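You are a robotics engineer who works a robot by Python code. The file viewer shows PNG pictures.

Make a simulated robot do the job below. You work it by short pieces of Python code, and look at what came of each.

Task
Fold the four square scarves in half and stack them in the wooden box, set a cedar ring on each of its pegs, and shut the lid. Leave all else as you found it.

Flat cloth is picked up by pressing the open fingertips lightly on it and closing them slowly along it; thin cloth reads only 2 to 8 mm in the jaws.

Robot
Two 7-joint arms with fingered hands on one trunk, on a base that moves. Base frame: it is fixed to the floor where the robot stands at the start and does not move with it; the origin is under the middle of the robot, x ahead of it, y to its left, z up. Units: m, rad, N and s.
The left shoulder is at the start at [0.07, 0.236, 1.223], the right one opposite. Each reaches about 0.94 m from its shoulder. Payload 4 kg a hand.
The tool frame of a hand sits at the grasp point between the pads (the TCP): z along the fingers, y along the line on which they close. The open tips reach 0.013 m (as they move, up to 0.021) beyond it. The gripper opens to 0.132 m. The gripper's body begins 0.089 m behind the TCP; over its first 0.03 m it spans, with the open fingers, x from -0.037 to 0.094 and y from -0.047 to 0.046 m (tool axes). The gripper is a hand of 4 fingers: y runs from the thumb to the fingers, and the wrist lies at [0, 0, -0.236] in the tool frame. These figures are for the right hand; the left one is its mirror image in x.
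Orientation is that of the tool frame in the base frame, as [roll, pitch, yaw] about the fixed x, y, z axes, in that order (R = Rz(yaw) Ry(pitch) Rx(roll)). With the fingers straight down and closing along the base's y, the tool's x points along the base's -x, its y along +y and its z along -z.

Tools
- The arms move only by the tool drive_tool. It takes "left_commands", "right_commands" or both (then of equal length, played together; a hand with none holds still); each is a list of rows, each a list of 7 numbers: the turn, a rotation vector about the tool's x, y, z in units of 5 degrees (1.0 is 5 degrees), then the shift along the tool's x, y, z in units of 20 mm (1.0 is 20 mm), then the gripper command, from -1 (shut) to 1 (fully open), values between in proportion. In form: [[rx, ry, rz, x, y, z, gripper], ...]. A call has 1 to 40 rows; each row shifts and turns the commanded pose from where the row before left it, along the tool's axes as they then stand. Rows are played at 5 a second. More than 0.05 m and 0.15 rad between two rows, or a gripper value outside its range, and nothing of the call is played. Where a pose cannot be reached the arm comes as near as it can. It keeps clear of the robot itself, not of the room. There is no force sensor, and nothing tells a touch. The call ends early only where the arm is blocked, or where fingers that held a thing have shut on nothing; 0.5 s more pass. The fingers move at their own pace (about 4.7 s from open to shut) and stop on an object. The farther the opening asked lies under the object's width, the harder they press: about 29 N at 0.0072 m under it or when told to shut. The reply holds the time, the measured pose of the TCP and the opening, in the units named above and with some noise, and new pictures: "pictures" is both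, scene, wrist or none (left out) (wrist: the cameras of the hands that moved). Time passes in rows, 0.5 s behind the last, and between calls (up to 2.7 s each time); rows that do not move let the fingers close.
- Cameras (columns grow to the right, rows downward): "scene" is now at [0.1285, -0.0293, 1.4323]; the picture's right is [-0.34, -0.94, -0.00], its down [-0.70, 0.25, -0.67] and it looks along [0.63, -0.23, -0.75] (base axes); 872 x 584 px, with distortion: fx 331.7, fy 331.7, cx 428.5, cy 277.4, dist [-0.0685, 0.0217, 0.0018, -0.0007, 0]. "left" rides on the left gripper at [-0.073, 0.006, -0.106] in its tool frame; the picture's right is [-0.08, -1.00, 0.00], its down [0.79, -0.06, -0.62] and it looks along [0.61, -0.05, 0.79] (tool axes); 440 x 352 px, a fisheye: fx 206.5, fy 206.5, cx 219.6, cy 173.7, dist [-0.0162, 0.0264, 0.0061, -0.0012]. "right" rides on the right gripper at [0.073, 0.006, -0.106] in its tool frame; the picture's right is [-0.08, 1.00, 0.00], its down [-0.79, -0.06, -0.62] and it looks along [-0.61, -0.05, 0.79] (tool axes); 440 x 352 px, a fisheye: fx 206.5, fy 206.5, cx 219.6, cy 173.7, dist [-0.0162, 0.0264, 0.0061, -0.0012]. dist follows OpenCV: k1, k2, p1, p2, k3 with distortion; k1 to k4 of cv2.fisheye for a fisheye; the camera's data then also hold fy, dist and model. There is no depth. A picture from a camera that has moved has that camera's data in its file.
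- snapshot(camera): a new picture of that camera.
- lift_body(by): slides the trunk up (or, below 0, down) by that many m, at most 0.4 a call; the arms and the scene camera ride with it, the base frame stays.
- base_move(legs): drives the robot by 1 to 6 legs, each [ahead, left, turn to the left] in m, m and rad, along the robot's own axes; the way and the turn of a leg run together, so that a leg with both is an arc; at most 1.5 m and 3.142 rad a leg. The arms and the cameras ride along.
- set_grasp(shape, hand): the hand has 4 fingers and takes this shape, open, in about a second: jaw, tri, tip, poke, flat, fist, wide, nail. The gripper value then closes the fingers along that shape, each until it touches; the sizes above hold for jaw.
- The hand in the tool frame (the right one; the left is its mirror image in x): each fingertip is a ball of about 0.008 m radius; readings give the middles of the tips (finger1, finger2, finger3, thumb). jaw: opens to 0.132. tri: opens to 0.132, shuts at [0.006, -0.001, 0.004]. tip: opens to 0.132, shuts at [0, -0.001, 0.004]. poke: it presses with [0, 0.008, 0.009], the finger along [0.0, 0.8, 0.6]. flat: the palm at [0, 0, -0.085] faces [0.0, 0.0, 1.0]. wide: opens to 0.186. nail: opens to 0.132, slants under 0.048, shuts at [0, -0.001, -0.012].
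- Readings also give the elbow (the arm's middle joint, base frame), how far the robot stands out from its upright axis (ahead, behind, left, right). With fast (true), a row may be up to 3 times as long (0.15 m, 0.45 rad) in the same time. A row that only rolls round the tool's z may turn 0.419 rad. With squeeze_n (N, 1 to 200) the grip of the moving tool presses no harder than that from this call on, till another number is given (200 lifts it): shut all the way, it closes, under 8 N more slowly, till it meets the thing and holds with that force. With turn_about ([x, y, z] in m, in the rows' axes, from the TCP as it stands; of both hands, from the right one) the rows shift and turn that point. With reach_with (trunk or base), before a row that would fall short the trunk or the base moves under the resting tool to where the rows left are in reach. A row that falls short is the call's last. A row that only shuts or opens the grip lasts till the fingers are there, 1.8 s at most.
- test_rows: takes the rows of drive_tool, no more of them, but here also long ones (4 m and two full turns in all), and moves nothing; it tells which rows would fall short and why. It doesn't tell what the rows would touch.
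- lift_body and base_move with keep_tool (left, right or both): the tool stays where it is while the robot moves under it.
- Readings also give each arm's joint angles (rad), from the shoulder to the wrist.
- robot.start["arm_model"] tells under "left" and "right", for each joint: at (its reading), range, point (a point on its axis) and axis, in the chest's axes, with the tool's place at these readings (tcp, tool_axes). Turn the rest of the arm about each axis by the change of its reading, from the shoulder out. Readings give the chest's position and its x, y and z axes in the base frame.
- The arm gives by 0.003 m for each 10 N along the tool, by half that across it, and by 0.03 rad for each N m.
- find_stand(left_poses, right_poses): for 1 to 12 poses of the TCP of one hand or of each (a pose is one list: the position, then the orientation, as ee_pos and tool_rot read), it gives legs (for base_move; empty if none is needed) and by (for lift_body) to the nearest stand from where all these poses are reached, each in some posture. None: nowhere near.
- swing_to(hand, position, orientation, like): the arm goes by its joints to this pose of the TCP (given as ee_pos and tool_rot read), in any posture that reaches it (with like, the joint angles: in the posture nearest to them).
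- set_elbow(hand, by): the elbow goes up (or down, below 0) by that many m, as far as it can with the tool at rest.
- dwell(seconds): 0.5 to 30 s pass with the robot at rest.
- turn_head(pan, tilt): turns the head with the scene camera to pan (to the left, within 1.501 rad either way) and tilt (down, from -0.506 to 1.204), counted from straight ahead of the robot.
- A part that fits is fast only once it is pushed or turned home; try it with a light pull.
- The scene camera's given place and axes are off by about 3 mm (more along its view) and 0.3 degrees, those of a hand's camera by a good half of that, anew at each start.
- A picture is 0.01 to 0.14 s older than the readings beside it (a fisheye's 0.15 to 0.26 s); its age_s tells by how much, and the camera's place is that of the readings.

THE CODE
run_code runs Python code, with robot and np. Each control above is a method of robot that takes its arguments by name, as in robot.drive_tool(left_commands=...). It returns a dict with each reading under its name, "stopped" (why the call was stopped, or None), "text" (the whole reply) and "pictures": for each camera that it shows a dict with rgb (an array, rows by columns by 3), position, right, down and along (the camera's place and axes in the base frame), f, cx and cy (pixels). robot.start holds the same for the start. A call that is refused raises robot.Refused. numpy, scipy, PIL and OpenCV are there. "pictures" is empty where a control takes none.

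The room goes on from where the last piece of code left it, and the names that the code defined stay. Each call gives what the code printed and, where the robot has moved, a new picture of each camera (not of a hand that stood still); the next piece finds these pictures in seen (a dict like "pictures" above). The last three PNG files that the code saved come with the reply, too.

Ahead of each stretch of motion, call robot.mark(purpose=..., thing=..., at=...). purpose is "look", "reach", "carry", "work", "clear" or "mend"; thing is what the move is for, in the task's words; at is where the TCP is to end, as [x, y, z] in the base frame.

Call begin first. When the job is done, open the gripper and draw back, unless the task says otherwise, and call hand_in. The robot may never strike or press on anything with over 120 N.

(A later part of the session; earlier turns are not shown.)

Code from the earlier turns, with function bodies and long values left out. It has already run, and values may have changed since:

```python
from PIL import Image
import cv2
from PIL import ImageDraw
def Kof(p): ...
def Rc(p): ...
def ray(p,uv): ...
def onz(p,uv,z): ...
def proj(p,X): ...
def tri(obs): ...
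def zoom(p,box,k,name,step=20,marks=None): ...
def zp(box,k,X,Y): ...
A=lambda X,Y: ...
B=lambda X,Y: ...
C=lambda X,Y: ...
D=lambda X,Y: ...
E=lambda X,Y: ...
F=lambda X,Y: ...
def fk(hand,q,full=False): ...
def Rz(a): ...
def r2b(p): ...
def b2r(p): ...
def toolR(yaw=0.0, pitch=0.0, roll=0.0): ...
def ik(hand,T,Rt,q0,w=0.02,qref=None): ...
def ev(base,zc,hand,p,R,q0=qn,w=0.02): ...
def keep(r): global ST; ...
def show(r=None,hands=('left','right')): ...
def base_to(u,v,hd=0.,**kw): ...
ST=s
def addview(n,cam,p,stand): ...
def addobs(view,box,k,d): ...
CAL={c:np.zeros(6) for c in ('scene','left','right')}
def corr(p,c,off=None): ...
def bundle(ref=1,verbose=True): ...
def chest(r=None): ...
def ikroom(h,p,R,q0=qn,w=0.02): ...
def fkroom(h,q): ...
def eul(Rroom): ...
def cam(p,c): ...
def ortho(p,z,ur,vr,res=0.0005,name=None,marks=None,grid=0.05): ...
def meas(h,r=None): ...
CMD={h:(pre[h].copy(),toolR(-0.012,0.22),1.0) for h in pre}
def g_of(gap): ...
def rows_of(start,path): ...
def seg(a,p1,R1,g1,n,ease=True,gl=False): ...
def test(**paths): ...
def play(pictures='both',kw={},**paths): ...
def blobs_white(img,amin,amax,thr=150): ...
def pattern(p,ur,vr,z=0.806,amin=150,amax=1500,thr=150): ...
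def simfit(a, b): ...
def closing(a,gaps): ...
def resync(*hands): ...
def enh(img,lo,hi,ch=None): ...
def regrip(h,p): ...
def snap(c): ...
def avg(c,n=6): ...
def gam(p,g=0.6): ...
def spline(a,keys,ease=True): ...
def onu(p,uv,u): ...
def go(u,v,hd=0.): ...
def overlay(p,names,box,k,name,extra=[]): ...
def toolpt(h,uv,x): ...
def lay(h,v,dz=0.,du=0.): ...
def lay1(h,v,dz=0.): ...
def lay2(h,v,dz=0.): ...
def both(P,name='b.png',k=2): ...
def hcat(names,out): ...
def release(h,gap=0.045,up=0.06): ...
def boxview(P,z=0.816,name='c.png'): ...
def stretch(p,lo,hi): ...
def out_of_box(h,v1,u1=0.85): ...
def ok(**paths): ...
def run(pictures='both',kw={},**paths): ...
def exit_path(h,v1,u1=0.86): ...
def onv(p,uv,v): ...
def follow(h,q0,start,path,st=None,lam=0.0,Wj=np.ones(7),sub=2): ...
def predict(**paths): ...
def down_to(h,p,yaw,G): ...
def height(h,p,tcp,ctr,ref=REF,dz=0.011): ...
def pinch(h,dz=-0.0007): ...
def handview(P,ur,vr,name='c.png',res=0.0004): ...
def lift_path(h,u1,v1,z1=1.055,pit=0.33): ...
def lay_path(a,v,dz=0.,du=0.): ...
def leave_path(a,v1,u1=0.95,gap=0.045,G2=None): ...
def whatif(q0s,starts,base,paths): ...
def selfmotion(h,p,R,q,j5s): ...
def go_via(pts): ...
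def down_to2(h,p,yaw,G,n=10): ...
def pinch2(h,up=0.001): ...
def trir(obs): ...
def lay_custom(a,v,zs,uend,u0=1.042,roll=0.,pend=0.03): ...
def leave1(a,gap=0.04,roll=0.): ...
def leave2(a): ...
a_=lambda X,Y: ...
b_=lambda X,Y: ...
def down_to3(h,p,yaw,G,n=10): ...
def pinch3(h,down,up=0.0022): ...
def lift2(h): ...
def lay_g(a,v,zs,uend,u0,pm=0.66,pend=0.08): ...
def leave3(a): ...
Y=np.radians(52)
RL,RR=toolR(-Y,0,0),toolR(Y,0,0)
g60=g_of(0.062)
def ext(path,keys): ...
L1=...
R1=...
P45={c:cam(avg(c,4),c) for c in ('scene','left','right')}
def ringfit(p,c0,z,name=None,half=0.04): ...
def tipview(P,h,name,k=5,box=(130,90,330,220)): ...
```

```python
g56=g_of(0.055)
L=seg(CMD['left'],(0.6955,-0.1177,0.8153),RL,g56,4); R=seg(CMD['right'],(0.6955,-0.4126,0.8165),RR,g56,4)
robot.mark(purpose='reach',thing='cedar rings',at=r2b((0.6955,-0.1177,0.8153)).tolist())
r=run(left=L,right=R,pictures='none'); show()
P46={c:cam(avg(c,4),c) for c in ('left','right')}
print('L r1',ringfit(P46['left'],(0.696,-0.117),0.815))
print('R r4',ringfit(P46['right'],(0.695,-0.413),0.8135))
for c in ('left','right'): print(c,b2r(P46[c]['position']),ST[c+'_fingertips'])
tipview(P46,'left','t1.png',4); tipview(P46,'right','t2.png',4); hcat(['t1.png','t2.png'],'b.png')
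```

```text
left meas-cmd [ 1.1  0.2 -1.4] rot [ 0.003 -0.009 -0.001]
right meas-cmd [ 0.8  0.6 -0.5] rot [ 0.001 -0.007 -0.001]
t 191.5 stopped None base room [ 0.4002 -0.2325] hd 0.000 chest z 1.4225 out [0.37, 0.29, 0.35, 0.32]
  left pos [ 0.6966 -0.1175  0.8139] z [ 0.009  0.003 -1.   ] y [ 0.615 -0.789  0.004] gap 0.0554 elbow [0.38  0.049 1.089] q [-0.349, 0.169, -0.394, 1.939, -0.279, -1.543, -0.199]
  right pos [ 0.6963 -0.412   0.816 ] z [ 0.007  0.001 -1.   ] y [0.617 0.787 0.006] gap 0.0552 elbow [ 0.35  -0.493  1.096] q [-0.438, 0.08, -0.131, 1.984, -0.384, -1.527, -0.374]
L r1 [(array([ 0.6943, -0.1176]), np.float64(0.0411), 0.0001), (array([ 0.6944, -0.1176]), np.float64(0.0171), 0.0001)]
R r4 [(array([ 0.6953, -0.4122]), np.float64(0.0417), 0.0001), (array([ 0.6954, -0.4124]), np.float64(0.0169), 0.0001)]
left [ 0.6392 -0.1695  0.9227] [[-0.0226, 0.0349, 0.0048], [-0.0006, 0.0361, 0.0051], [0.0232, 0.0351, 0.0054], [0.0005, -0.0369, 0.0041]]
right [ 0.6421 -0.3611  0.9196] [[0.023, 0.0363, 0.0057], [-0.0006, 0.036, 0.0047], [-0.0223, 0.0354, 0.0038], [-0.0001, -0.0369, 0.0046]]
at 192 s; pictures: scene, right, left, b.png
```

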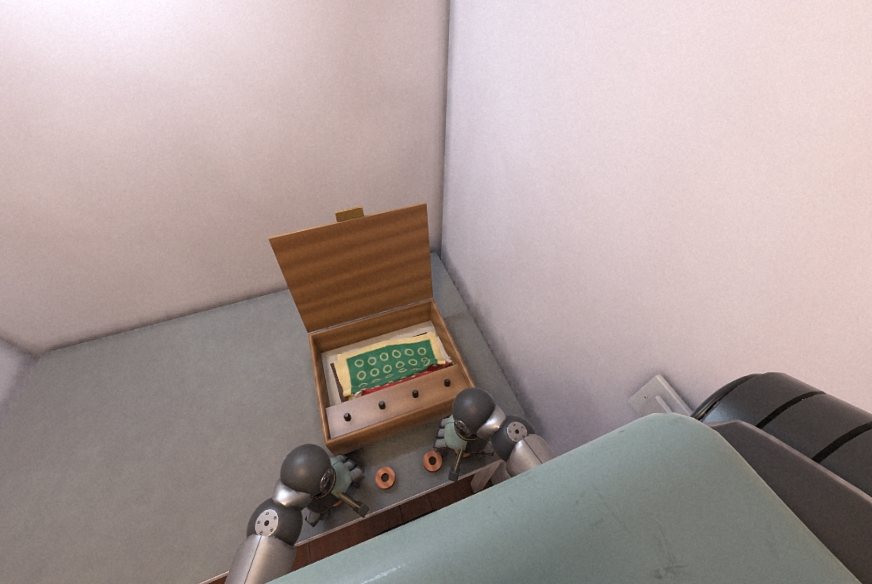

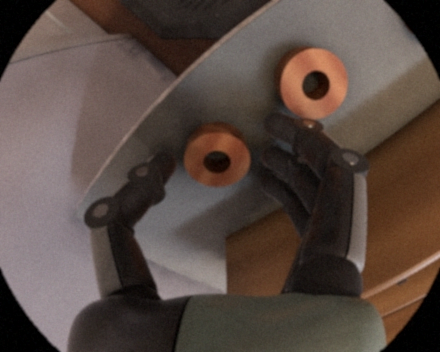

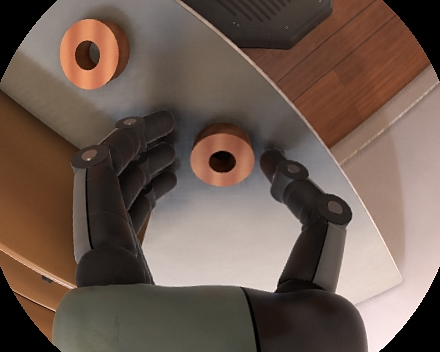

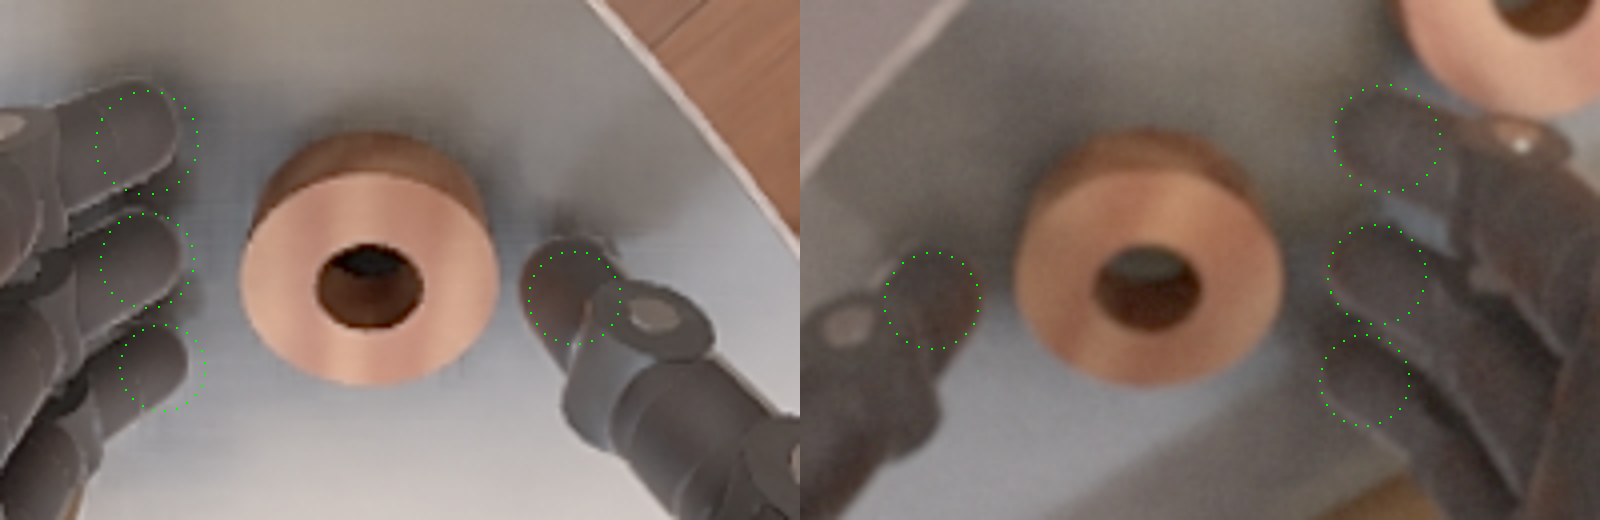

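```python
L=[(np.array((0.6948,-0.1172,0.8138)),RL,g_of(0.050))]; R=[(np.array((0.6952,-0.4128,0.8137)),RR,g_of(0.050))]
L+=[(L[0][0],RL,-1)]; R+=[(R[0][0],RR,-1)]
robot.mark(purpose='reach',thing='cedar rings',at=r2b(L[0][0]).tolist())
r=run(left=L,right=R,pictures='none',kw={'squeeze_n':10}); show()
P47={c:cam(avg(c,4),c) for c in ('left','right')}
print('L r1',ringfit(P47['left'],(0.696,-0.117),0.813))
print('R r4',ringfit(P47['right'],(0.695,-0.413),0.813))
for c in ('left','right'): print(c,b2r(P47[c]['position']),ST[c+'_fingertips'])
tipview(P47,'left','t1.png',4); tipview(P47,'right','t2.png',4); hcat(['t1.png','t2.png'],'b.png'); print(r['text'][:600])
```

```text
left meas-cmd [ 0.5  0.4 -0.7] rot [ 0.003 -0.009 -0.001]
right meas-cmd [1.4 0.6 1. ] rot [ 0.002 -0.01  -0.001]
t 194.7 stopped None base room [ 0.4002 -0.2325] hd 0.000 chest z 1.4225 out [0.36, 0.29, 0.35, 0.32]
  left pos [ 0.6953 -0.1168  0.8131] z [ 0.009  0.003 -1.   ] y [ 0.615 -0.789  0.004] gap 0.0284 elbow [0.379 0.049 1.09 ] q [-0.353, 0.171, -0.391, 1.939, -0.279, -1.539, -0.201]
  right pos [ 0.6966 -0.4122  0.8147] z [ 0.01   0.002 -1.   ] y [0.617 0.787 0.008] gap 0.0294 elbow [ 0.35  -0.494  1.096] q [-0.436, 0.082, -0.131, 1.981, -0.384, -1.522, -0.374]
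L r1 [(array([ 0.6984, -0.1144]), np.float64(0.0435), 0.0001), (array([ 0.6985, -0.1145]), np.float64(0.018), 0.0001)]
R r4 [(array([ 0.6986, -0.4137]), np.float64(0.0431), 0.0001), (array([ 0.6987, -0.4139]), np.float64(0.0174), 0.0001)]
left [ 0.6379 -0.1685  0.9221] [[-0.0225, 0.0059, 0.0035], [-0.0001, 0.025, 0.0054], [0.0226, 0.0164, 0.0042], [0.0007, -0.0299, 0.0031]]
right [ 0.6422 -0.3614  0.9181] [[0.0229, 0.0131, 0.0047], [0.0, 0.0264, 0.0052], [-0.0233, 0.0158, 0.0049], [0.0005, -0.0265, 0.0026]]
t: 194.7
left_ee_pos: [0.6874, -0.1569, 0.8131]
left_tool_rot: [3.138, -0.009, 0.604]
left_finger_gap: 0.0284
left_shape: jaw
left_fingertips: [[-0.0225, 0.0059, 0.0035], [-0.0001, 0.025, 0.0054], [0.0226, 0.0164, 0.0042], [0.0007, -0.0299, 0.0031]]
left_joint angles: [-0.353, 0.171, -0.391, 1.939, -0.279, -1.539, -0.201]
left_elbow: [0.381, 0.0269, 1.09]
right_ee_pos: [0.6715, -0.4519, 0.8147]
right_tool_rot: [3.134, 0.007, 2.419]
right_finger_gap: 0.0294
right_shape: jaw
right_fingertips: [[0.0229, 0.0131, 0.0047], [0.0, 0.0264, 0.0052], [-0.0233, 0.0158, 0.0049], [0.0005, -0.0265, 0.0026]]
at 195 s; pictures: scene, right, left, b.png
```

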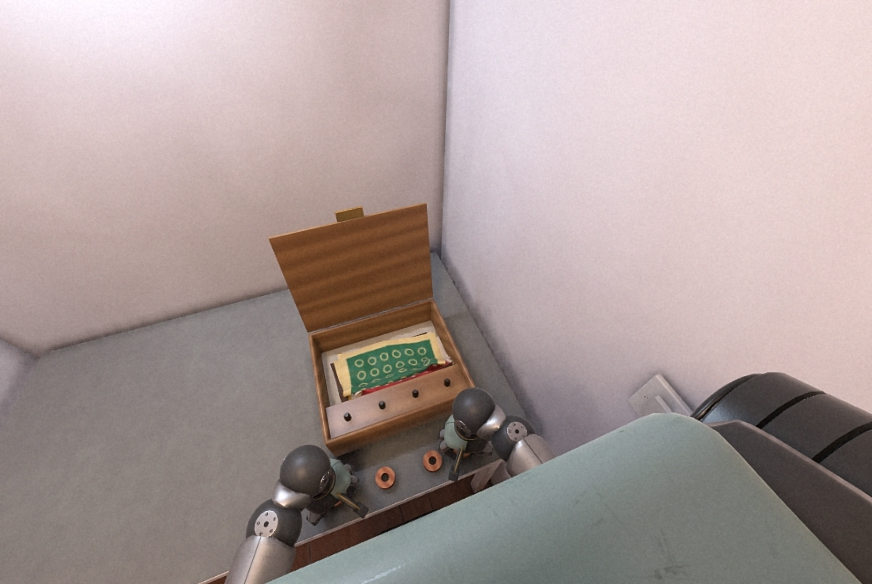

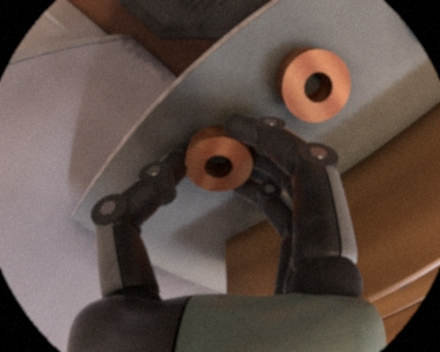

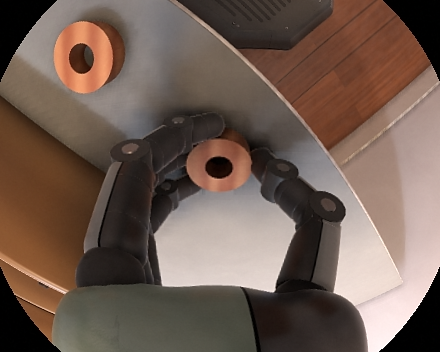

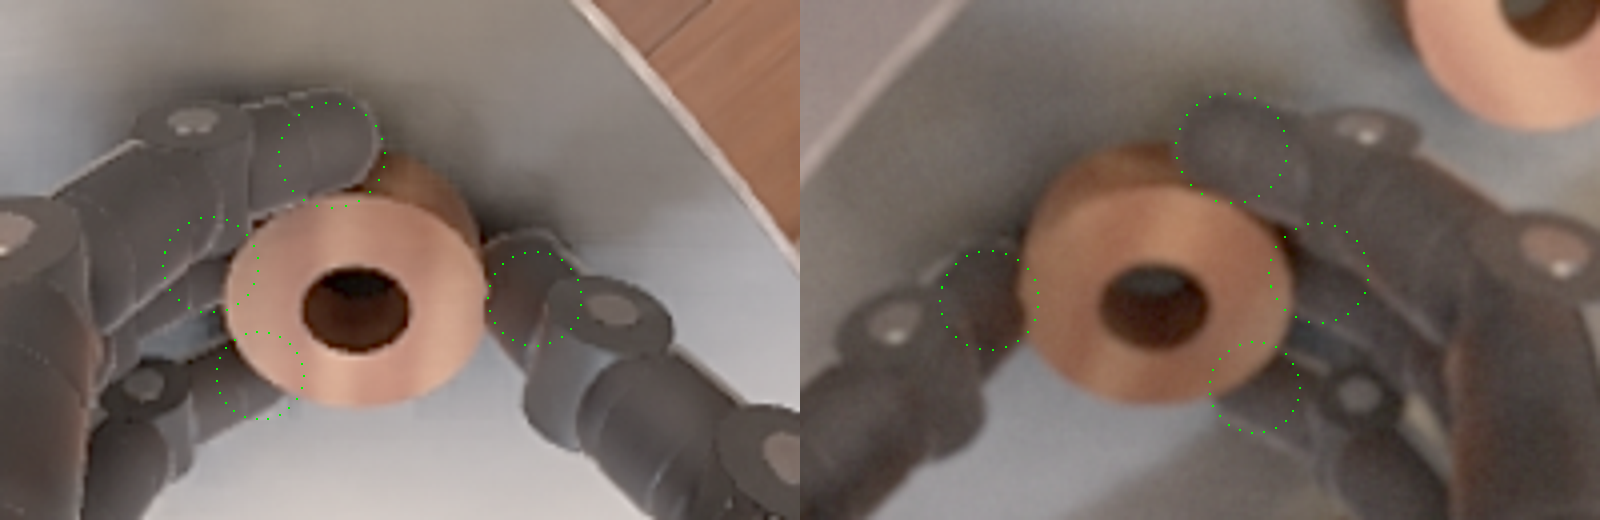

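```python
L=spline(CMD['left'],[(3,(0.697,-0.118,0.875),RL,-1),(3,(0.735,-0.138,0.928),RL,-1),(5,(0.8185,-0.181,0.925),RL,-1),(1,(0.8195,-0.1815,0.922),RL,-1)])
R=spline(CMD['right'],[(3,(0.697,-0.413,0.875),RR,-1),(3,(0.735,-0.416,0.928),RR,-1),(5,(0.824,-0.4235,0.925),RR,-1),(1,(0.825,-0.4235,0.922),RR,-1)])
print(np.array([p[0] for p in L]).round(3)); predict(left=L,right=R)
robot.mark(purpose='carry',thing='cedar rings',at=r2b(L[-1][0]).tolist())
r=run(left=L,right=R,pictures='none'); show()
P48={c:cam(avg(c,4),c) for c in ('scene','left','right')}
for c in ('left','right'): print(c,b2r(P48[c]['position']),ST[c+'_fingertips'])
both(P48)
```

```text
[[ 0.695 -0.117  0.835]
 [ 0.696 -0.118  0.856]
 [ 0.697 -0.118  0.875]
 [ 0.704 -0.122  0.897]
 [ 0.719 -0.13   0.918]
 [ 0.735 -0.138  0.928]
 [ 0.753 -0.147  0.928]
 [ 0.774 -0.158  0.928]
 [ 0.795 -0.169  0.927]
 [ 0.811 -0.177  0.926]
 [ 0.818 -0.181  0.925]
 [ 0.82  -0.181  0.922]]
left end q [ 0.   -0.08 -0.38  1.85 -0.27 -1.88 -0.27] min j2 -0.08 min j6 -1.91 j5 -0.29..-0.27 elbow v -0.037..0.044 z min 1.075
right end q [-0.06 -0.11  0.02  1.96 -0.35 -1.9  -0.6 ] min j2 -0.12 min j6 -1.91 j5 -0.40..-0.35 elbow v -0.479..-0.425 z min 1.077
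left meas-cmd [ 0.9  0.3 -0.4] rot [ 0.001 -0.008  0.001]
right meas-cmd [0.7 0.3 0.4] rot [ 0.004 -0.006 -0.001]
t 197.7 stopped None base room [ 0.4002 -0.2325] hd 0.000 chest z 1.4226 out [0.49, 0.29, 0.3, 0.3]
  left pos [ 0.8204 -0.1812  0.9216] z [ 0.008  0.001 -1.   ] y [ 0.616 -0.788  0.004] gap 0.0283 elbow [ 0.499 -0.037  1.077] q [-0.002, -0.08, -0.38, 1.857, -0.26, -1.887, -0.276]
  right pos [ 0.8257 -0.4232  0.9224] z [ 0.006  0.004 -1.   ] y [0.617 0.787 0.007] gap 0.0289 elbow [ 0.476 -0.43   1.076] q [-0.072, -0.113, 0.019, 1.963, -0.342, -1.899, -0.613]
left [ 0.7633 -0.2332  1.0304] [[-0.0228, 0.0062, 0.005], [-0.0001, 0.025, 0.0054], [0.0226, 0.0164, 0.0042], [0.0007, -0.0299, 0.0031]]
right [ 0.772  -0.3727  1.0261] [[0.0229, 0.0131, 0.0047], [0.0, 0.0264, 0.0052], [-0.0231, 0.0143, 0.0054], [0.0005, -0.0265, 0.0026]]
at 198 s; pictures: scene, right, left, b.png
```

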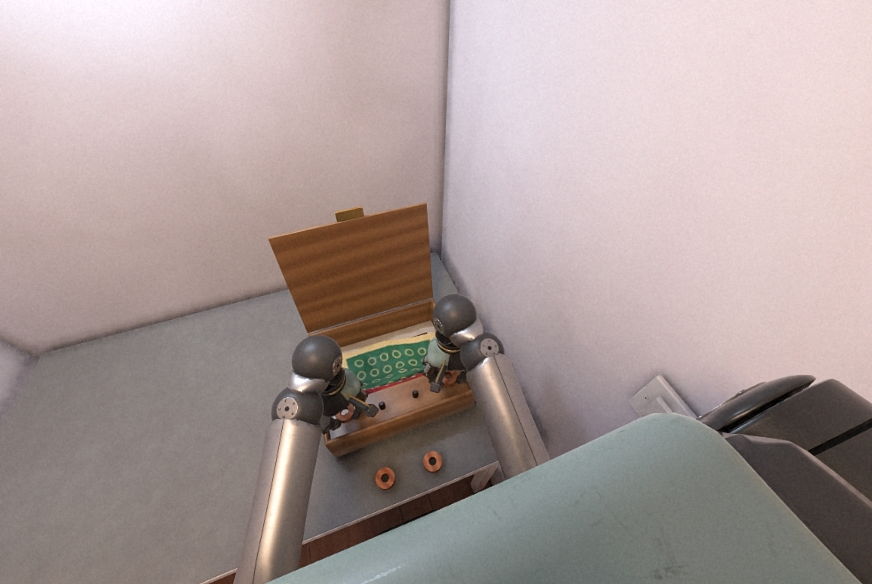

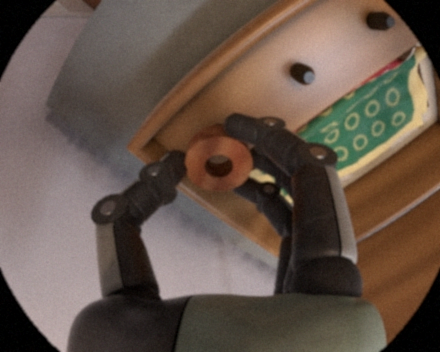

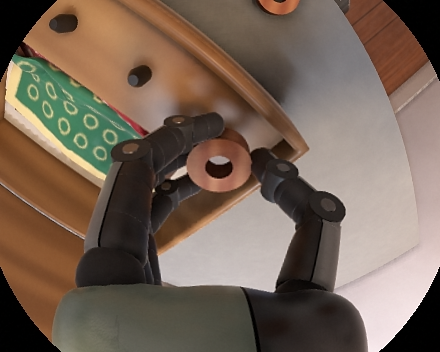

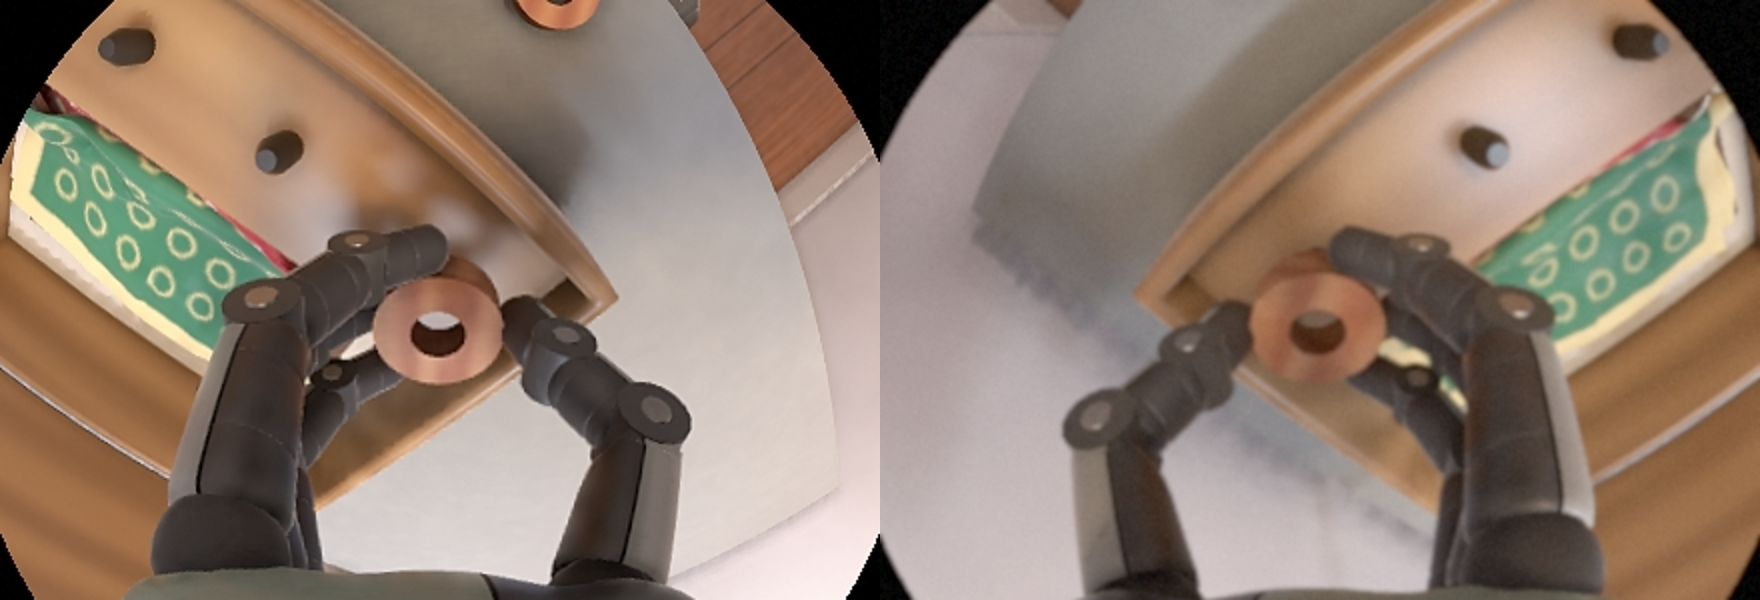

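```python
ortho(gam(P48['left'],.7),0.892,(0.76,0.88),(-0.37,-0.11),0.0002,'a.png',grid=0.02)
ortho(gam(P48['right'],.7),0.892,(0.76,0.88),(-0.49,-0.23),0.0002,'b.png',grid=0.02)
print('L',ringfit(P48['left'],(0.821,-0.181),0.925)); print('R',ringfit(P48['right'],(0.826,-0.423),0.924))
```

```text
L [(array([ 0.8215, -0.1811]), np.float64(0.042), 0.0001), (array([ 0.8217, -0.1811]), np.float64(0.0173), 0.0001)]
R [(array([ 0.826, -0.423]), np.float64(0.0417), 0.0002), (array([ 0.8259, -0.423 ]), np.float64(0.0171), 0.0001)]
at 198 s; pictures: a.png, b.png
```

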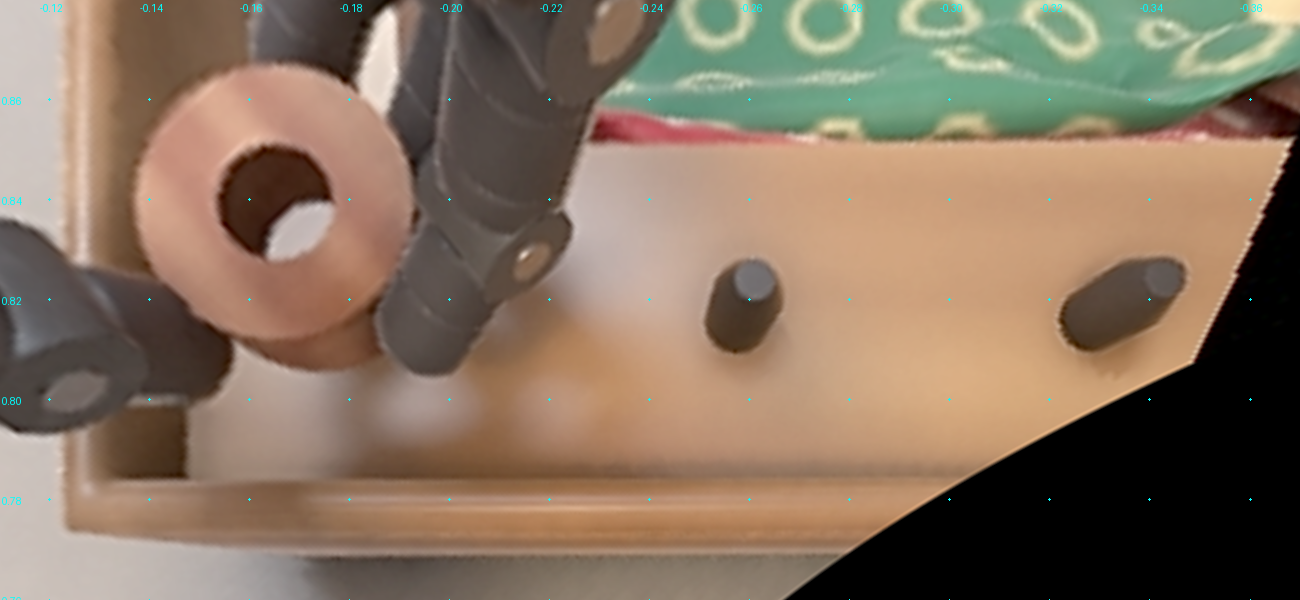

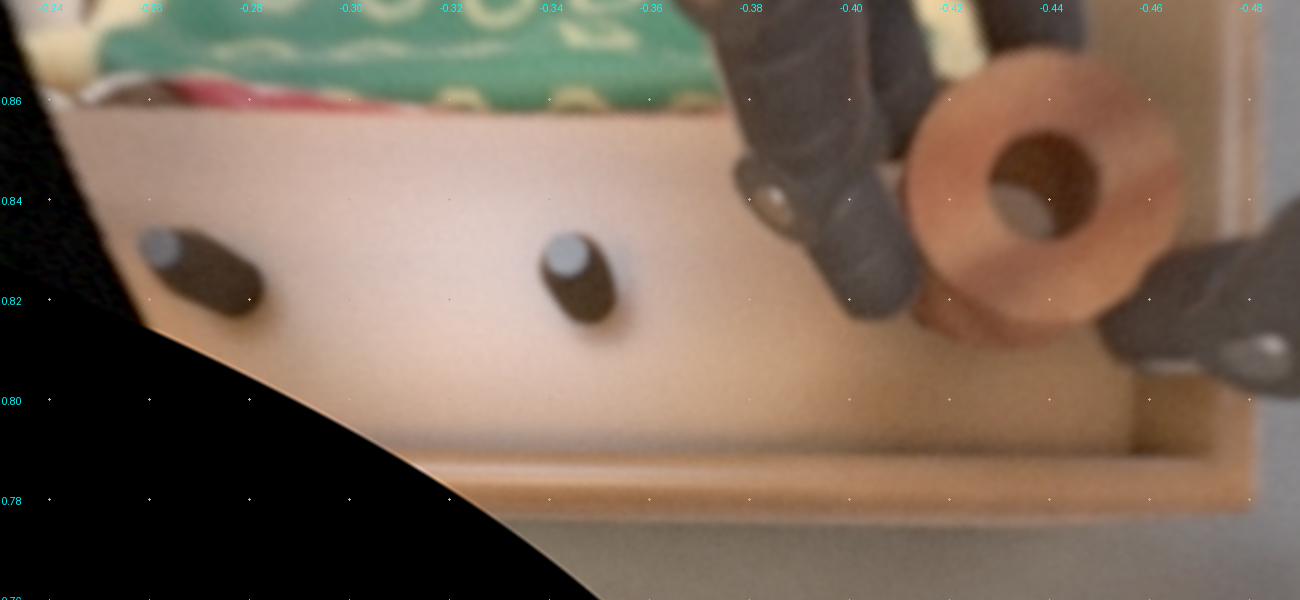

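```python
L=seg(CMD['left'],(0.8203,-0.1815,0.8895),RL,-1,5); R=seg(CMD['right'],(0.8252,-0.4241,0.8888),RR,-1,5)
robot.mark(purpose='carry',thing='cedar rings',at=r2b(L[-1][0]).tolist())
r=run(left=L,right=R,pictures='none'); show()
P49={c:cam(avg(c,4),c) for c in ('left','right')}
print('L',ringfit(P49['left'],(0.822,-0.181),0.8925)); print('R',ringfit(P49['right'],(0.826,-0.423),0.890))
tipview(P49,'left','t1.png',4); tipview(P49,'right','t2.png',4); hcat(['t1.png','t2.png'],'b.png')
```

```text
left meas-cmd [ 1.4  0.9 -0.3] rot [ 0.001 -0.008  0.001]
right meas-cmd [0.3 0.  1.4] rot [ 0.005 -0.008 -0.003]
t 199.5 stopped None base room [ 0.4002 -0.2325] hd 0.000 chest z 1.4226 out [0.48, 0.29, 0.3, 0.3]
  left pos [ 0.8217 -0.1806  0.8892] z [ 0.008  0.001 -1.   ] y [ 0.616 -0.788  0.004] gap 0.0287 elbow [ 0.498 -0.029  1.076] q [-0.005, -0.054, -0.389, 1.782, -0.26, -1.796, -0.26]
  right pos [ 0.8255 -0.4241  0.8902] z [ 0.008  0.005 -1.   ] y [0.618 0.786 0.009] gap 0.0289 elbow [ 0.469 -0.441  1.075] q [-0.089, -0.084, 0.009, 1.89, -0.346, -1.805, -0.588]
L [(array([ 0.8231, -0.1802]), np.float64(0.0419), 0.0001), (array([ 0.8231, -0.1803]), np.float64(0.0173), 0.0001)]
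R [(array([ 0.8264, -0.4243]), np.float64(0.0421), 0.0001), (array([ 0.8266, -0.4247]), np.float64(0.0172), 0.0001)]
at 200 s; pictures: scene, right, left, b.png
```

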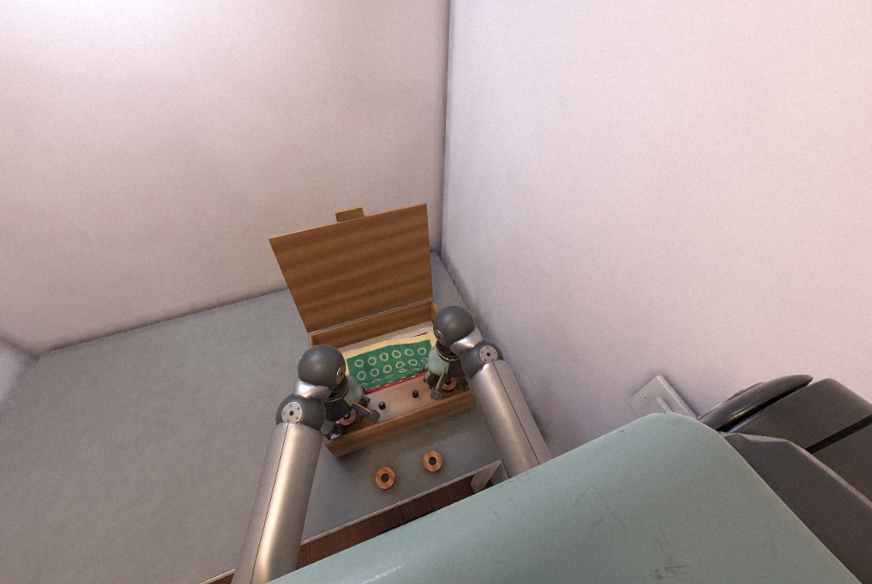

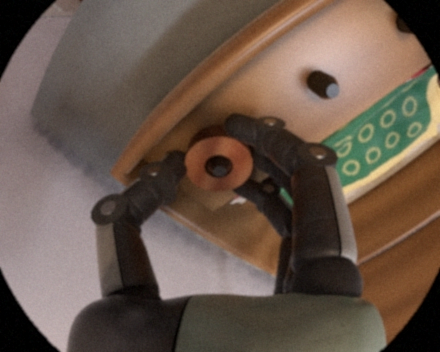

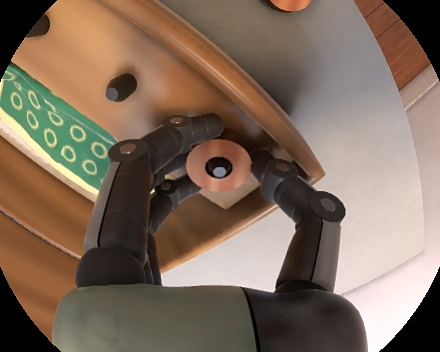

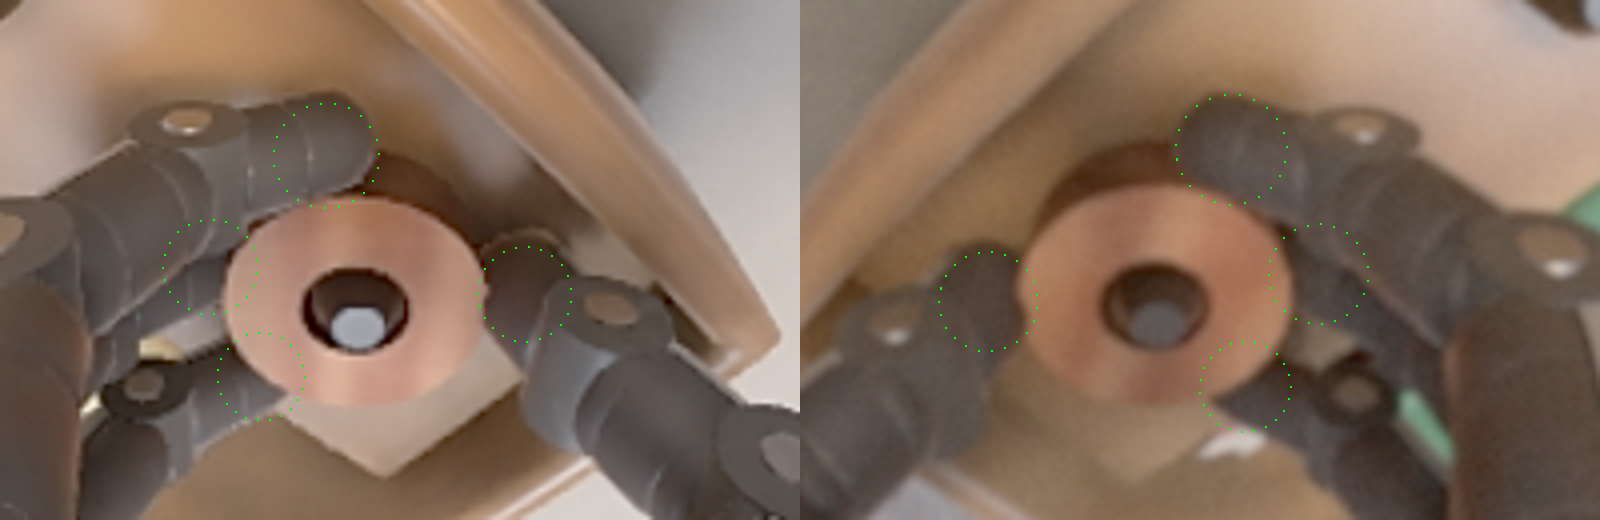

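```python
print('r3',ringfit(P46['right'],(0.694,-0.337),0.8128), ringfit(P47['right'],(0.694,-0.337),0.8128))
g48=g_of(0.048)
cl,cr=CMD['left'],CMD['right']
L=[(cl[0],cl[1],g48)]; R=[(cr[0],cr[1],g48)]
L+=spline(L[-1],[(3,cl[0]+[0,0,0.036],RL,g48),(4,(0.795,-0.095,0.955),toolR(-Y*0.7,0.12,0),g48),(5,(0.74,0.03,0.96),toolR(-0.3,0.35,0),g48),(2,(0.735,0.04,0.96),toolR(-0.28,0.37,0),g48)])
R+=spline(R[-1],[(3,cr[0]+[0,0,0.036],RR,g48),(5,(0.715,-0.352,0.924),RR,g56),(3,(0.6935,-0.3372,0.866),RR,g56),(3,(0.6932,-0.3368,0.8165),RR,g56)])
print(np.array([p[0] for p in R]).round(3)); predict(left=L,right=R); print(ok(left=L,right=R))
R2=R+spline(R[-1],[(3,(0.70,-0.337,0.92),RR,g56),(3,(0.827,-0.343,0.925),RR,g56),(1,(0.827,-0.343,0.89),RR,g56),(1,(0.827,-0.343,0.925),RR,g56),(3,(0.71,-0.24,0.925),RR,g56),(2,(0.697,-0.228,0.813),RR,g56),(2,(0.70,-0.228,0.92),RR,g56),(3,(0.829,-0.264,0.925),RR,g56),(1,(0.829,-0.264,0.89),RR,g56)])
L2=L+[L[-1]]*(len(R2)-len(L)); predict(right=R2); print(ok(left=L2,right=R2))
```

```text
r3 [(array([ 0.6943, -0.3369]), np.float64(0.042), 0.0001), (array([ 0.6944, -0.3368]), np.float64(0.017), 0.0001)] [(array([ 0.6958, -0.3369]), np.float64(0.043), 0.0001), (array([ 0.6959, -0.3368]), np.float64(0.0174), 0.0001)]
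[[ 0.825 -0.424  0.889]
 [ 0.825 -0.424  0.905]
 [ 0.825 -0.424  0.919]
 [ 0.825 -0.424  0.925]
 [ 0.815 -0.418  0.925]
 [ 0.791 -0.402  0.925]
 [ 0.761 -0.382  0.925]
 [ 0.733 -0.364  0.924]
 [ 0.715 -0.352  0.924]
 [ 0.705 -0.345  0.913]
 [ 0.697 -0.34   0.889]
 [ 0.694 -0.337  0.866]
 [ 0.693 -0.337  0.849]
 [ 0.693 -0.337  0.832]
 [ 0.693 -0.337  0.816]]
left end q [-0.37 -0.6   0.48  2.42  0.11 -1.58 -1.11] min j2 -0.60 min j6 -1.91 j5 -0.26..0.11 elbow v -0.179..-0.027 z min 1.076
right end q [-0.34  0.16 -0.4   1.94 -0.4  -1.56 -0.08] min j2 -0.12 min j6 -1.91 j5 -0.41..-0.34 elbow v -0.509..-0.427 z min 1.076
(True, 'every row is in reach')
right end q [ 0.03 -0.1  -0.39  1.72 -0.38 -1.8  -0.14] min j2 -0.14 min j6 -1.91 j5 -0.41..-0.34 elbow v -0.509..-0.407 z min 1.075
(True, 'every row is in reach')
at 200 s; pictures: scene
```

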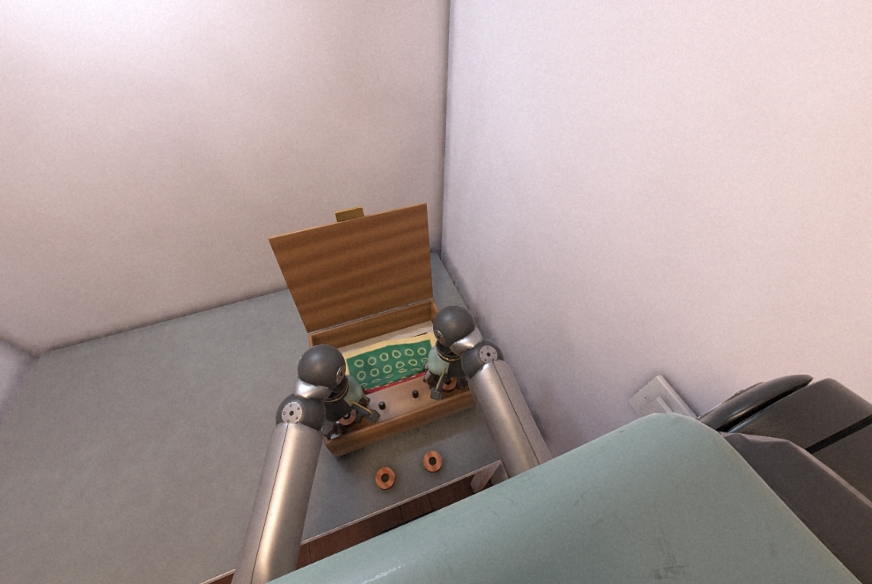

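```python
for (pp,yw,pt) in [((0.84,0.0,0.93),-0.7,0.0),((0.86,0.02,0.93),-0.5,0.1),((0.80,0.02,0.92),-0.6,0.0),((0.88,0.0,0.93),-0.3,0.2)]:
    L=[(cl[0],cl[1],g48)]; L+=spline(L[-1],[(3,cl[0]+[0,0,0.038],RL,g48),(4,(0.5*(pp[0]+0.82),-0.10,0.94),toolR(0.5*(yw-Y),pt/2,0),g48),(5,pp,toolR(yw,pt,0),g48),(2,pp,toolR(yw,pt,0),g48)])
    predict(left=L)
```

```text
left end q [-0.03 -0.07  0.09  1.95 -0.21 -1.91 -0.59] min j2 -0.09 min j6 -1.94 j5 -0.26..-0.21 elbow v -0.038..-0.018 z min 1.075
left end q [-0.02 -0.1   0.18  1.95 -0.15 -1.82 -0.54] min j2 -0.10 min j6 -1.91 j5 -0.26..-0.15 elbow v -0.038..-0.026 z min 1.076
left end q [-0.15 -0.07  0.13  2.04 -0.17 -1.88 -0.57] min j2 -0.09 min j6 -1.94 j5 -0.26..-0.17 elbow v -0.038..-0.016 z min 1.075
left end q [-0.04 -0.09  0.11  1.96 -0.09 -1.71 -0.33] min j2 -0.09 min j6 -1.91 j5 -0.26..-0.09 elbow v -0.038..-0.025 z min 1.075
at 200 s; pictures: none, as the robot has not moved
```

```python
pp,yw,pt=(0.85,0.02,0.93),-0.5,0.1
L0=[(cl[0],cl[1],g48)]; L0+=seg(L0[-1],cl[0]+[0,0,0.036],RL,g48,3,ease=False)
R0_=[(cr[0],cr[1],g48)]; R0_+=seg(R0_[-1],cr[0]+[0,0,0.036],RR,g48,3,ease=False)
L=[(cl[0],cl[1],g48)]; L+=spline(L[-1],[(3,cl[0]+[0,0,0.038],RL,g48),(4,(0.832,-0.10,0.94),toolR(0.5*(yw-Y),pt/2,0),g48),(5,pp,toolR(yw,pt,0),g48),(2,pp,toolR(yw,pt,0),g48)])
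R=[(cr[0],cr[1],g48)]; R+=spline(R[-1],[(3,cr[0]+[0,0,0.036],RR,g48),(5,(0.715,-0.352,0.926),RR,g56),(3,(0.6945,-0.3372,0.866),RR,g56),(3,(0.6940,-0.3367,0.8175),RR,g56)])
R[4]=(R[4][0],R[4][1],g48)
robot.mark(purpose='clear',thing='cedar rings',at=r2b(R[3][0]).tolist())
good,why=ok(left=L,right=R); assert good,why
robot.mark(purpose='clear',thing='cedar rings',at=r2b(cr[0]).tolist())
r=play(left=L[:1],right=R[:1],pictures='none'); print(ST['left_fingertips'],ST['right_fingertips'])
assert min(ST['left_finger_gap'],ST['right_finger_gap'])>0.044
robot.mark(purpose='reach',thing='cedar ring',at=r2b(R[-1][0]).tolist())
r=run(left=L[1:],right=R[1:],pictures='none'); show()
P50={c:cam(avg(c,4),c) for c in ('scene','right')}
print('r3',ringfit(P50['right'],(0.694,-0.337),0.8128)); print('r2',ringfit(P50['right'],(0.698,-0.228),0.8128)); print(b2r(P50['right']['position']))
zoom(P50['scene'],(290,290,510,500),4,'t1.png',step=0); tipview(P50,'right','t2.png',4); hcat(['t1.png','t2.png'],'b.png')
```

```text
left meas-cmd [ 0.8  0.8 -1.6] rot [ 0.001 -0.008  0.001]
right meas-cmd [0.2 0.2 1.5] rot [ 0.006 -0.008 -0.001]
[[-0.0231, 0.0315, 0.0049], [-0.0001, 0.0333, 0.005], [0.0226, 0.0339, 0.0053], [-0.0001, -0.0344, 0.004]] [[0.0242, 0.0319, 0.0047], [-0.0011, 0.0318, 0.0046], [-0.0226, 0.0317, 0.0055], [0.0006, -0.035, 0.0041]]
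left meas-cmd [ 0.9  0.6 -0.6] rot [-0.002 -0.004 -0.002]
right meas-cmd [ 0.8  0.  -0.4] rot [-0.    -0.006 -0.001]
t 206.5 stopped None base room [ 0.4002 -0.2325] hd 0.000 chest z 1.4223 out [0.52, 0.29, 0.31, 0.34]
  left pos [0.8509 0.0206 0.9294] z [ 0.092 -0.05  -0.995] y [ 0.872 -0.478  0.104] gap 0.049 elbow [ 0.485 -0.031  1.076] q [-0.045, -0.113, 0.187, 1.976, -0.138, -1.827, -0.564]
  right pos [ 0.6948 -0.3367  0.8171] z [ 0.006 -0.    -1.   ] y [0.617 0.787 0.004] gap 0.0543 elbow [ 0.384 -0.51   1.087] q [-0.33, 0.157, -0.403, 1.932, -0.403, -1.56, -0.075]
r3 [(array([ 0.6965, -0.3377]), np.float64(0.043), 0.0001), (array([ 0.6966, -0.338 ]), np.float64(0.0174), 0.0001)]
r2 [(array([ 0.7018, -0.2265]), np.float64(0.0431), 0.0001), (array([ 0.7019, -0.2264]), np.float64(0.0173), 0.0001)]
[ 0.6406 -0.2858  0.9208]
at 207 s; pictures: scene, right, left, b.png
```

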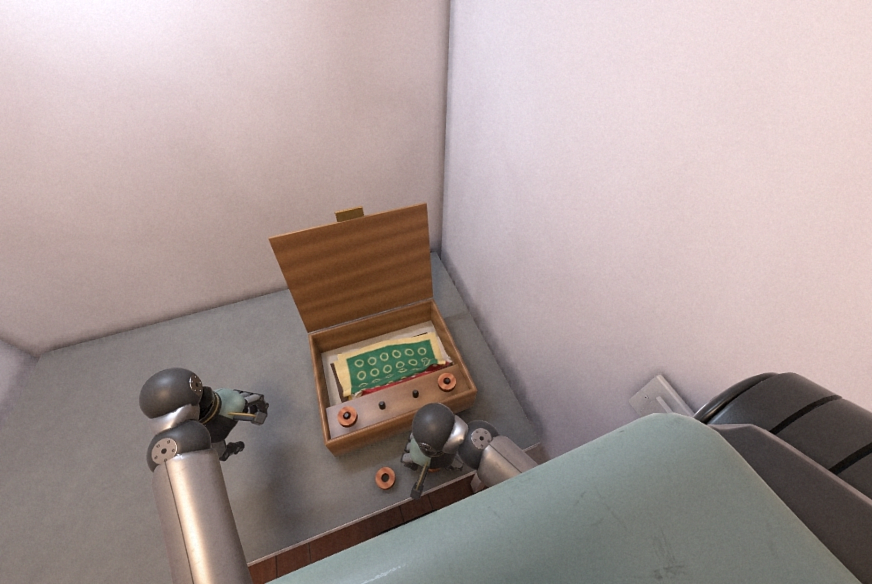

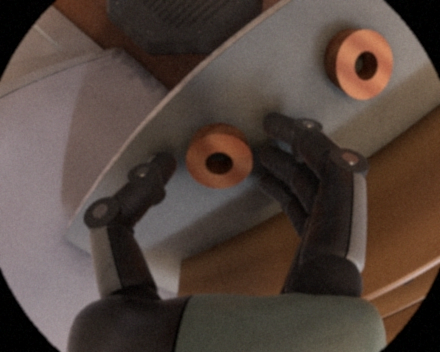

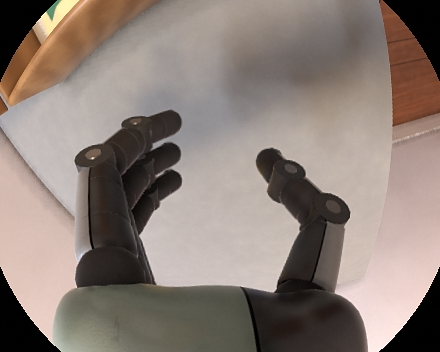

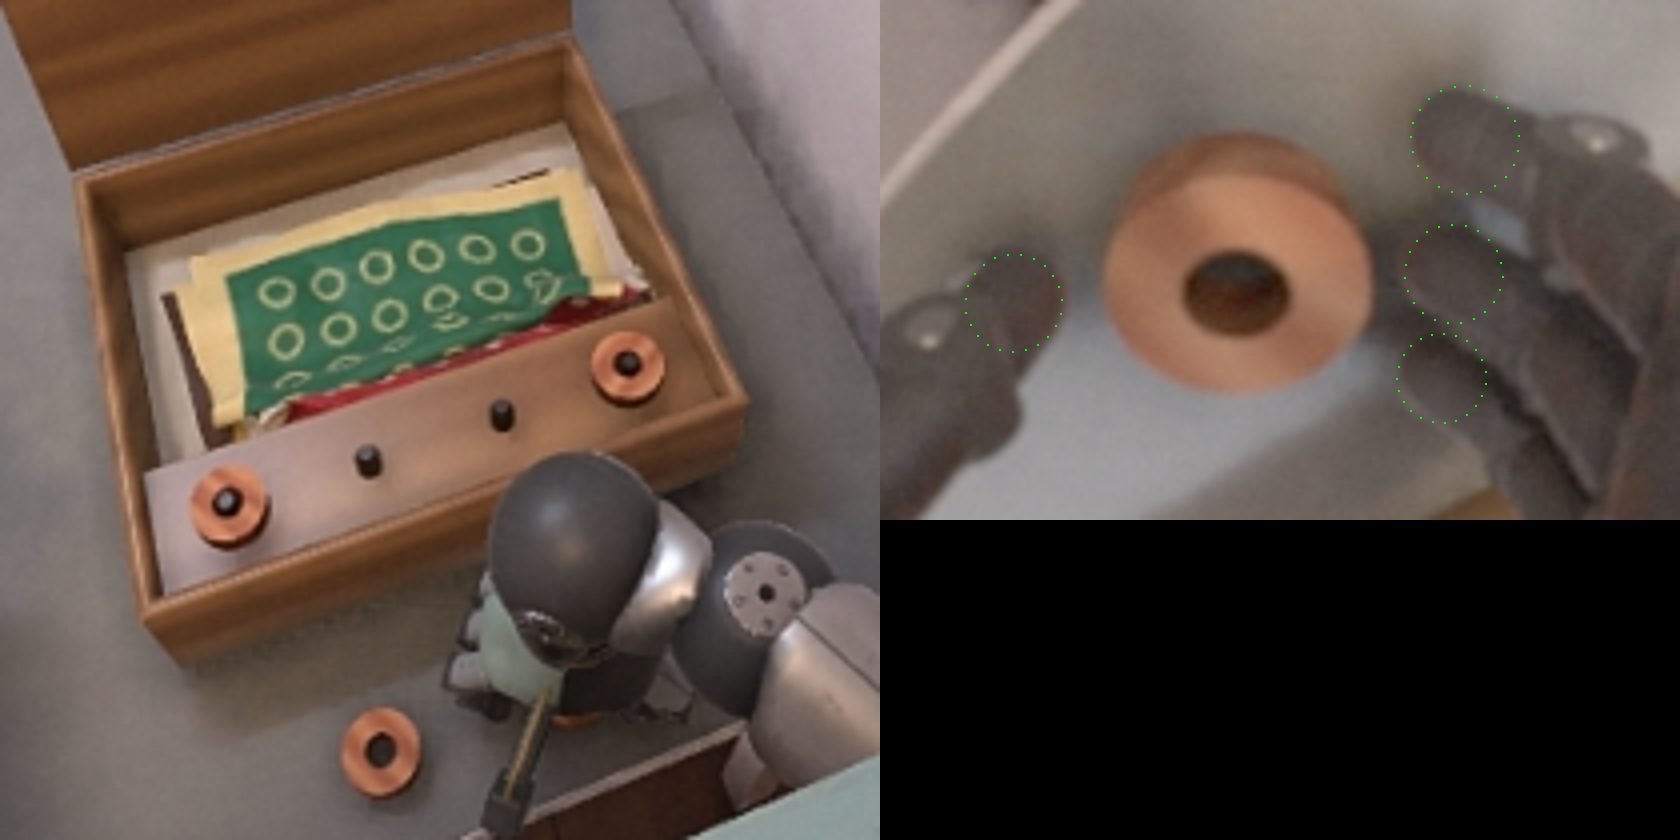

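```python
p0=np.array((0.6946,-0.3364,0.8155))
robot.mark(purpose='reach',thing='cedar ring',at=r2b(p0).tolist())
r=run(right=[(p0,RR,g_of(0.05)),(p0,RR,-1)],pictures='none',kw={'squeeze_n':10}); print(ST['right_finger_gap'],ST['right_fingertips'])
assert 0.022<ST['right_finger_gap']<0.045
R=spline(CMD['right'],[(3,(0.697,-0.337,0.875),RR,-1),(3,(0.735,-0.339,0.928),RR,-1),(5,(0.826,-0.3438,0.925),RR,-1),(1,(0.827,-0.3440,0.921),RR,-1)])
robot.mark(purpose='carry',thing='cedar ring',at=r2b(R[-1][0]).tolist())
r=run(right=R,pictures='none'); show(hands=('right',))
P51={c:cam(avg(c,4),c) for c in ('right',)}
print('R',ringfit(P51['right'],(0.828,-0.344),0.923),b2r(P51['right']['position']))
ortho(gam(P51['right'],.7),0.895,(0.76,0.88),(-0.42,-0.15),0.0002,'b.png',grid=0.02);
```

```text
right meas-cmd [ 0.9  0.  -0.1] rot [-0.    -0.006 -0.001]
0.0272 [[0.023, 0.013, 0.0044], [0.0003, 0.0248, 0.0047], [-0.0237, 0.0098, 0.0055], [0.0002, -0.0288, 0.0044]]
right meas-cmd [0.6 0.9 0.4] rot [ 0.002 -0.004 -0.001]
t 212.3 stopped None base room [ 0.4002 -0.2325] hd 0.000 chest z 1.4222 out [0.52, 0.29, 0.31, 0.3]
  right pos [ 0.8276 -0.3431  0.9214] z [ 0.004  0.002 -1.   ] y [0.617 0.787 0.004] gap 0.027 elbow [ 0.488 -0.426  1.077] q [-0.035, -0.11, -0.19, 1.899, -0.36, -1.899, -0.38]
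R [(array([ 0.825 , -0.3431]), np.float64(0.0416), 0.0001), (array([ 0.8249, -0.343 ]), np.float64(0.0171), 0.0001)] [ 0.7736 -0.2923  1.0253]
at 212 s; pictures: scene, right, b.png
```

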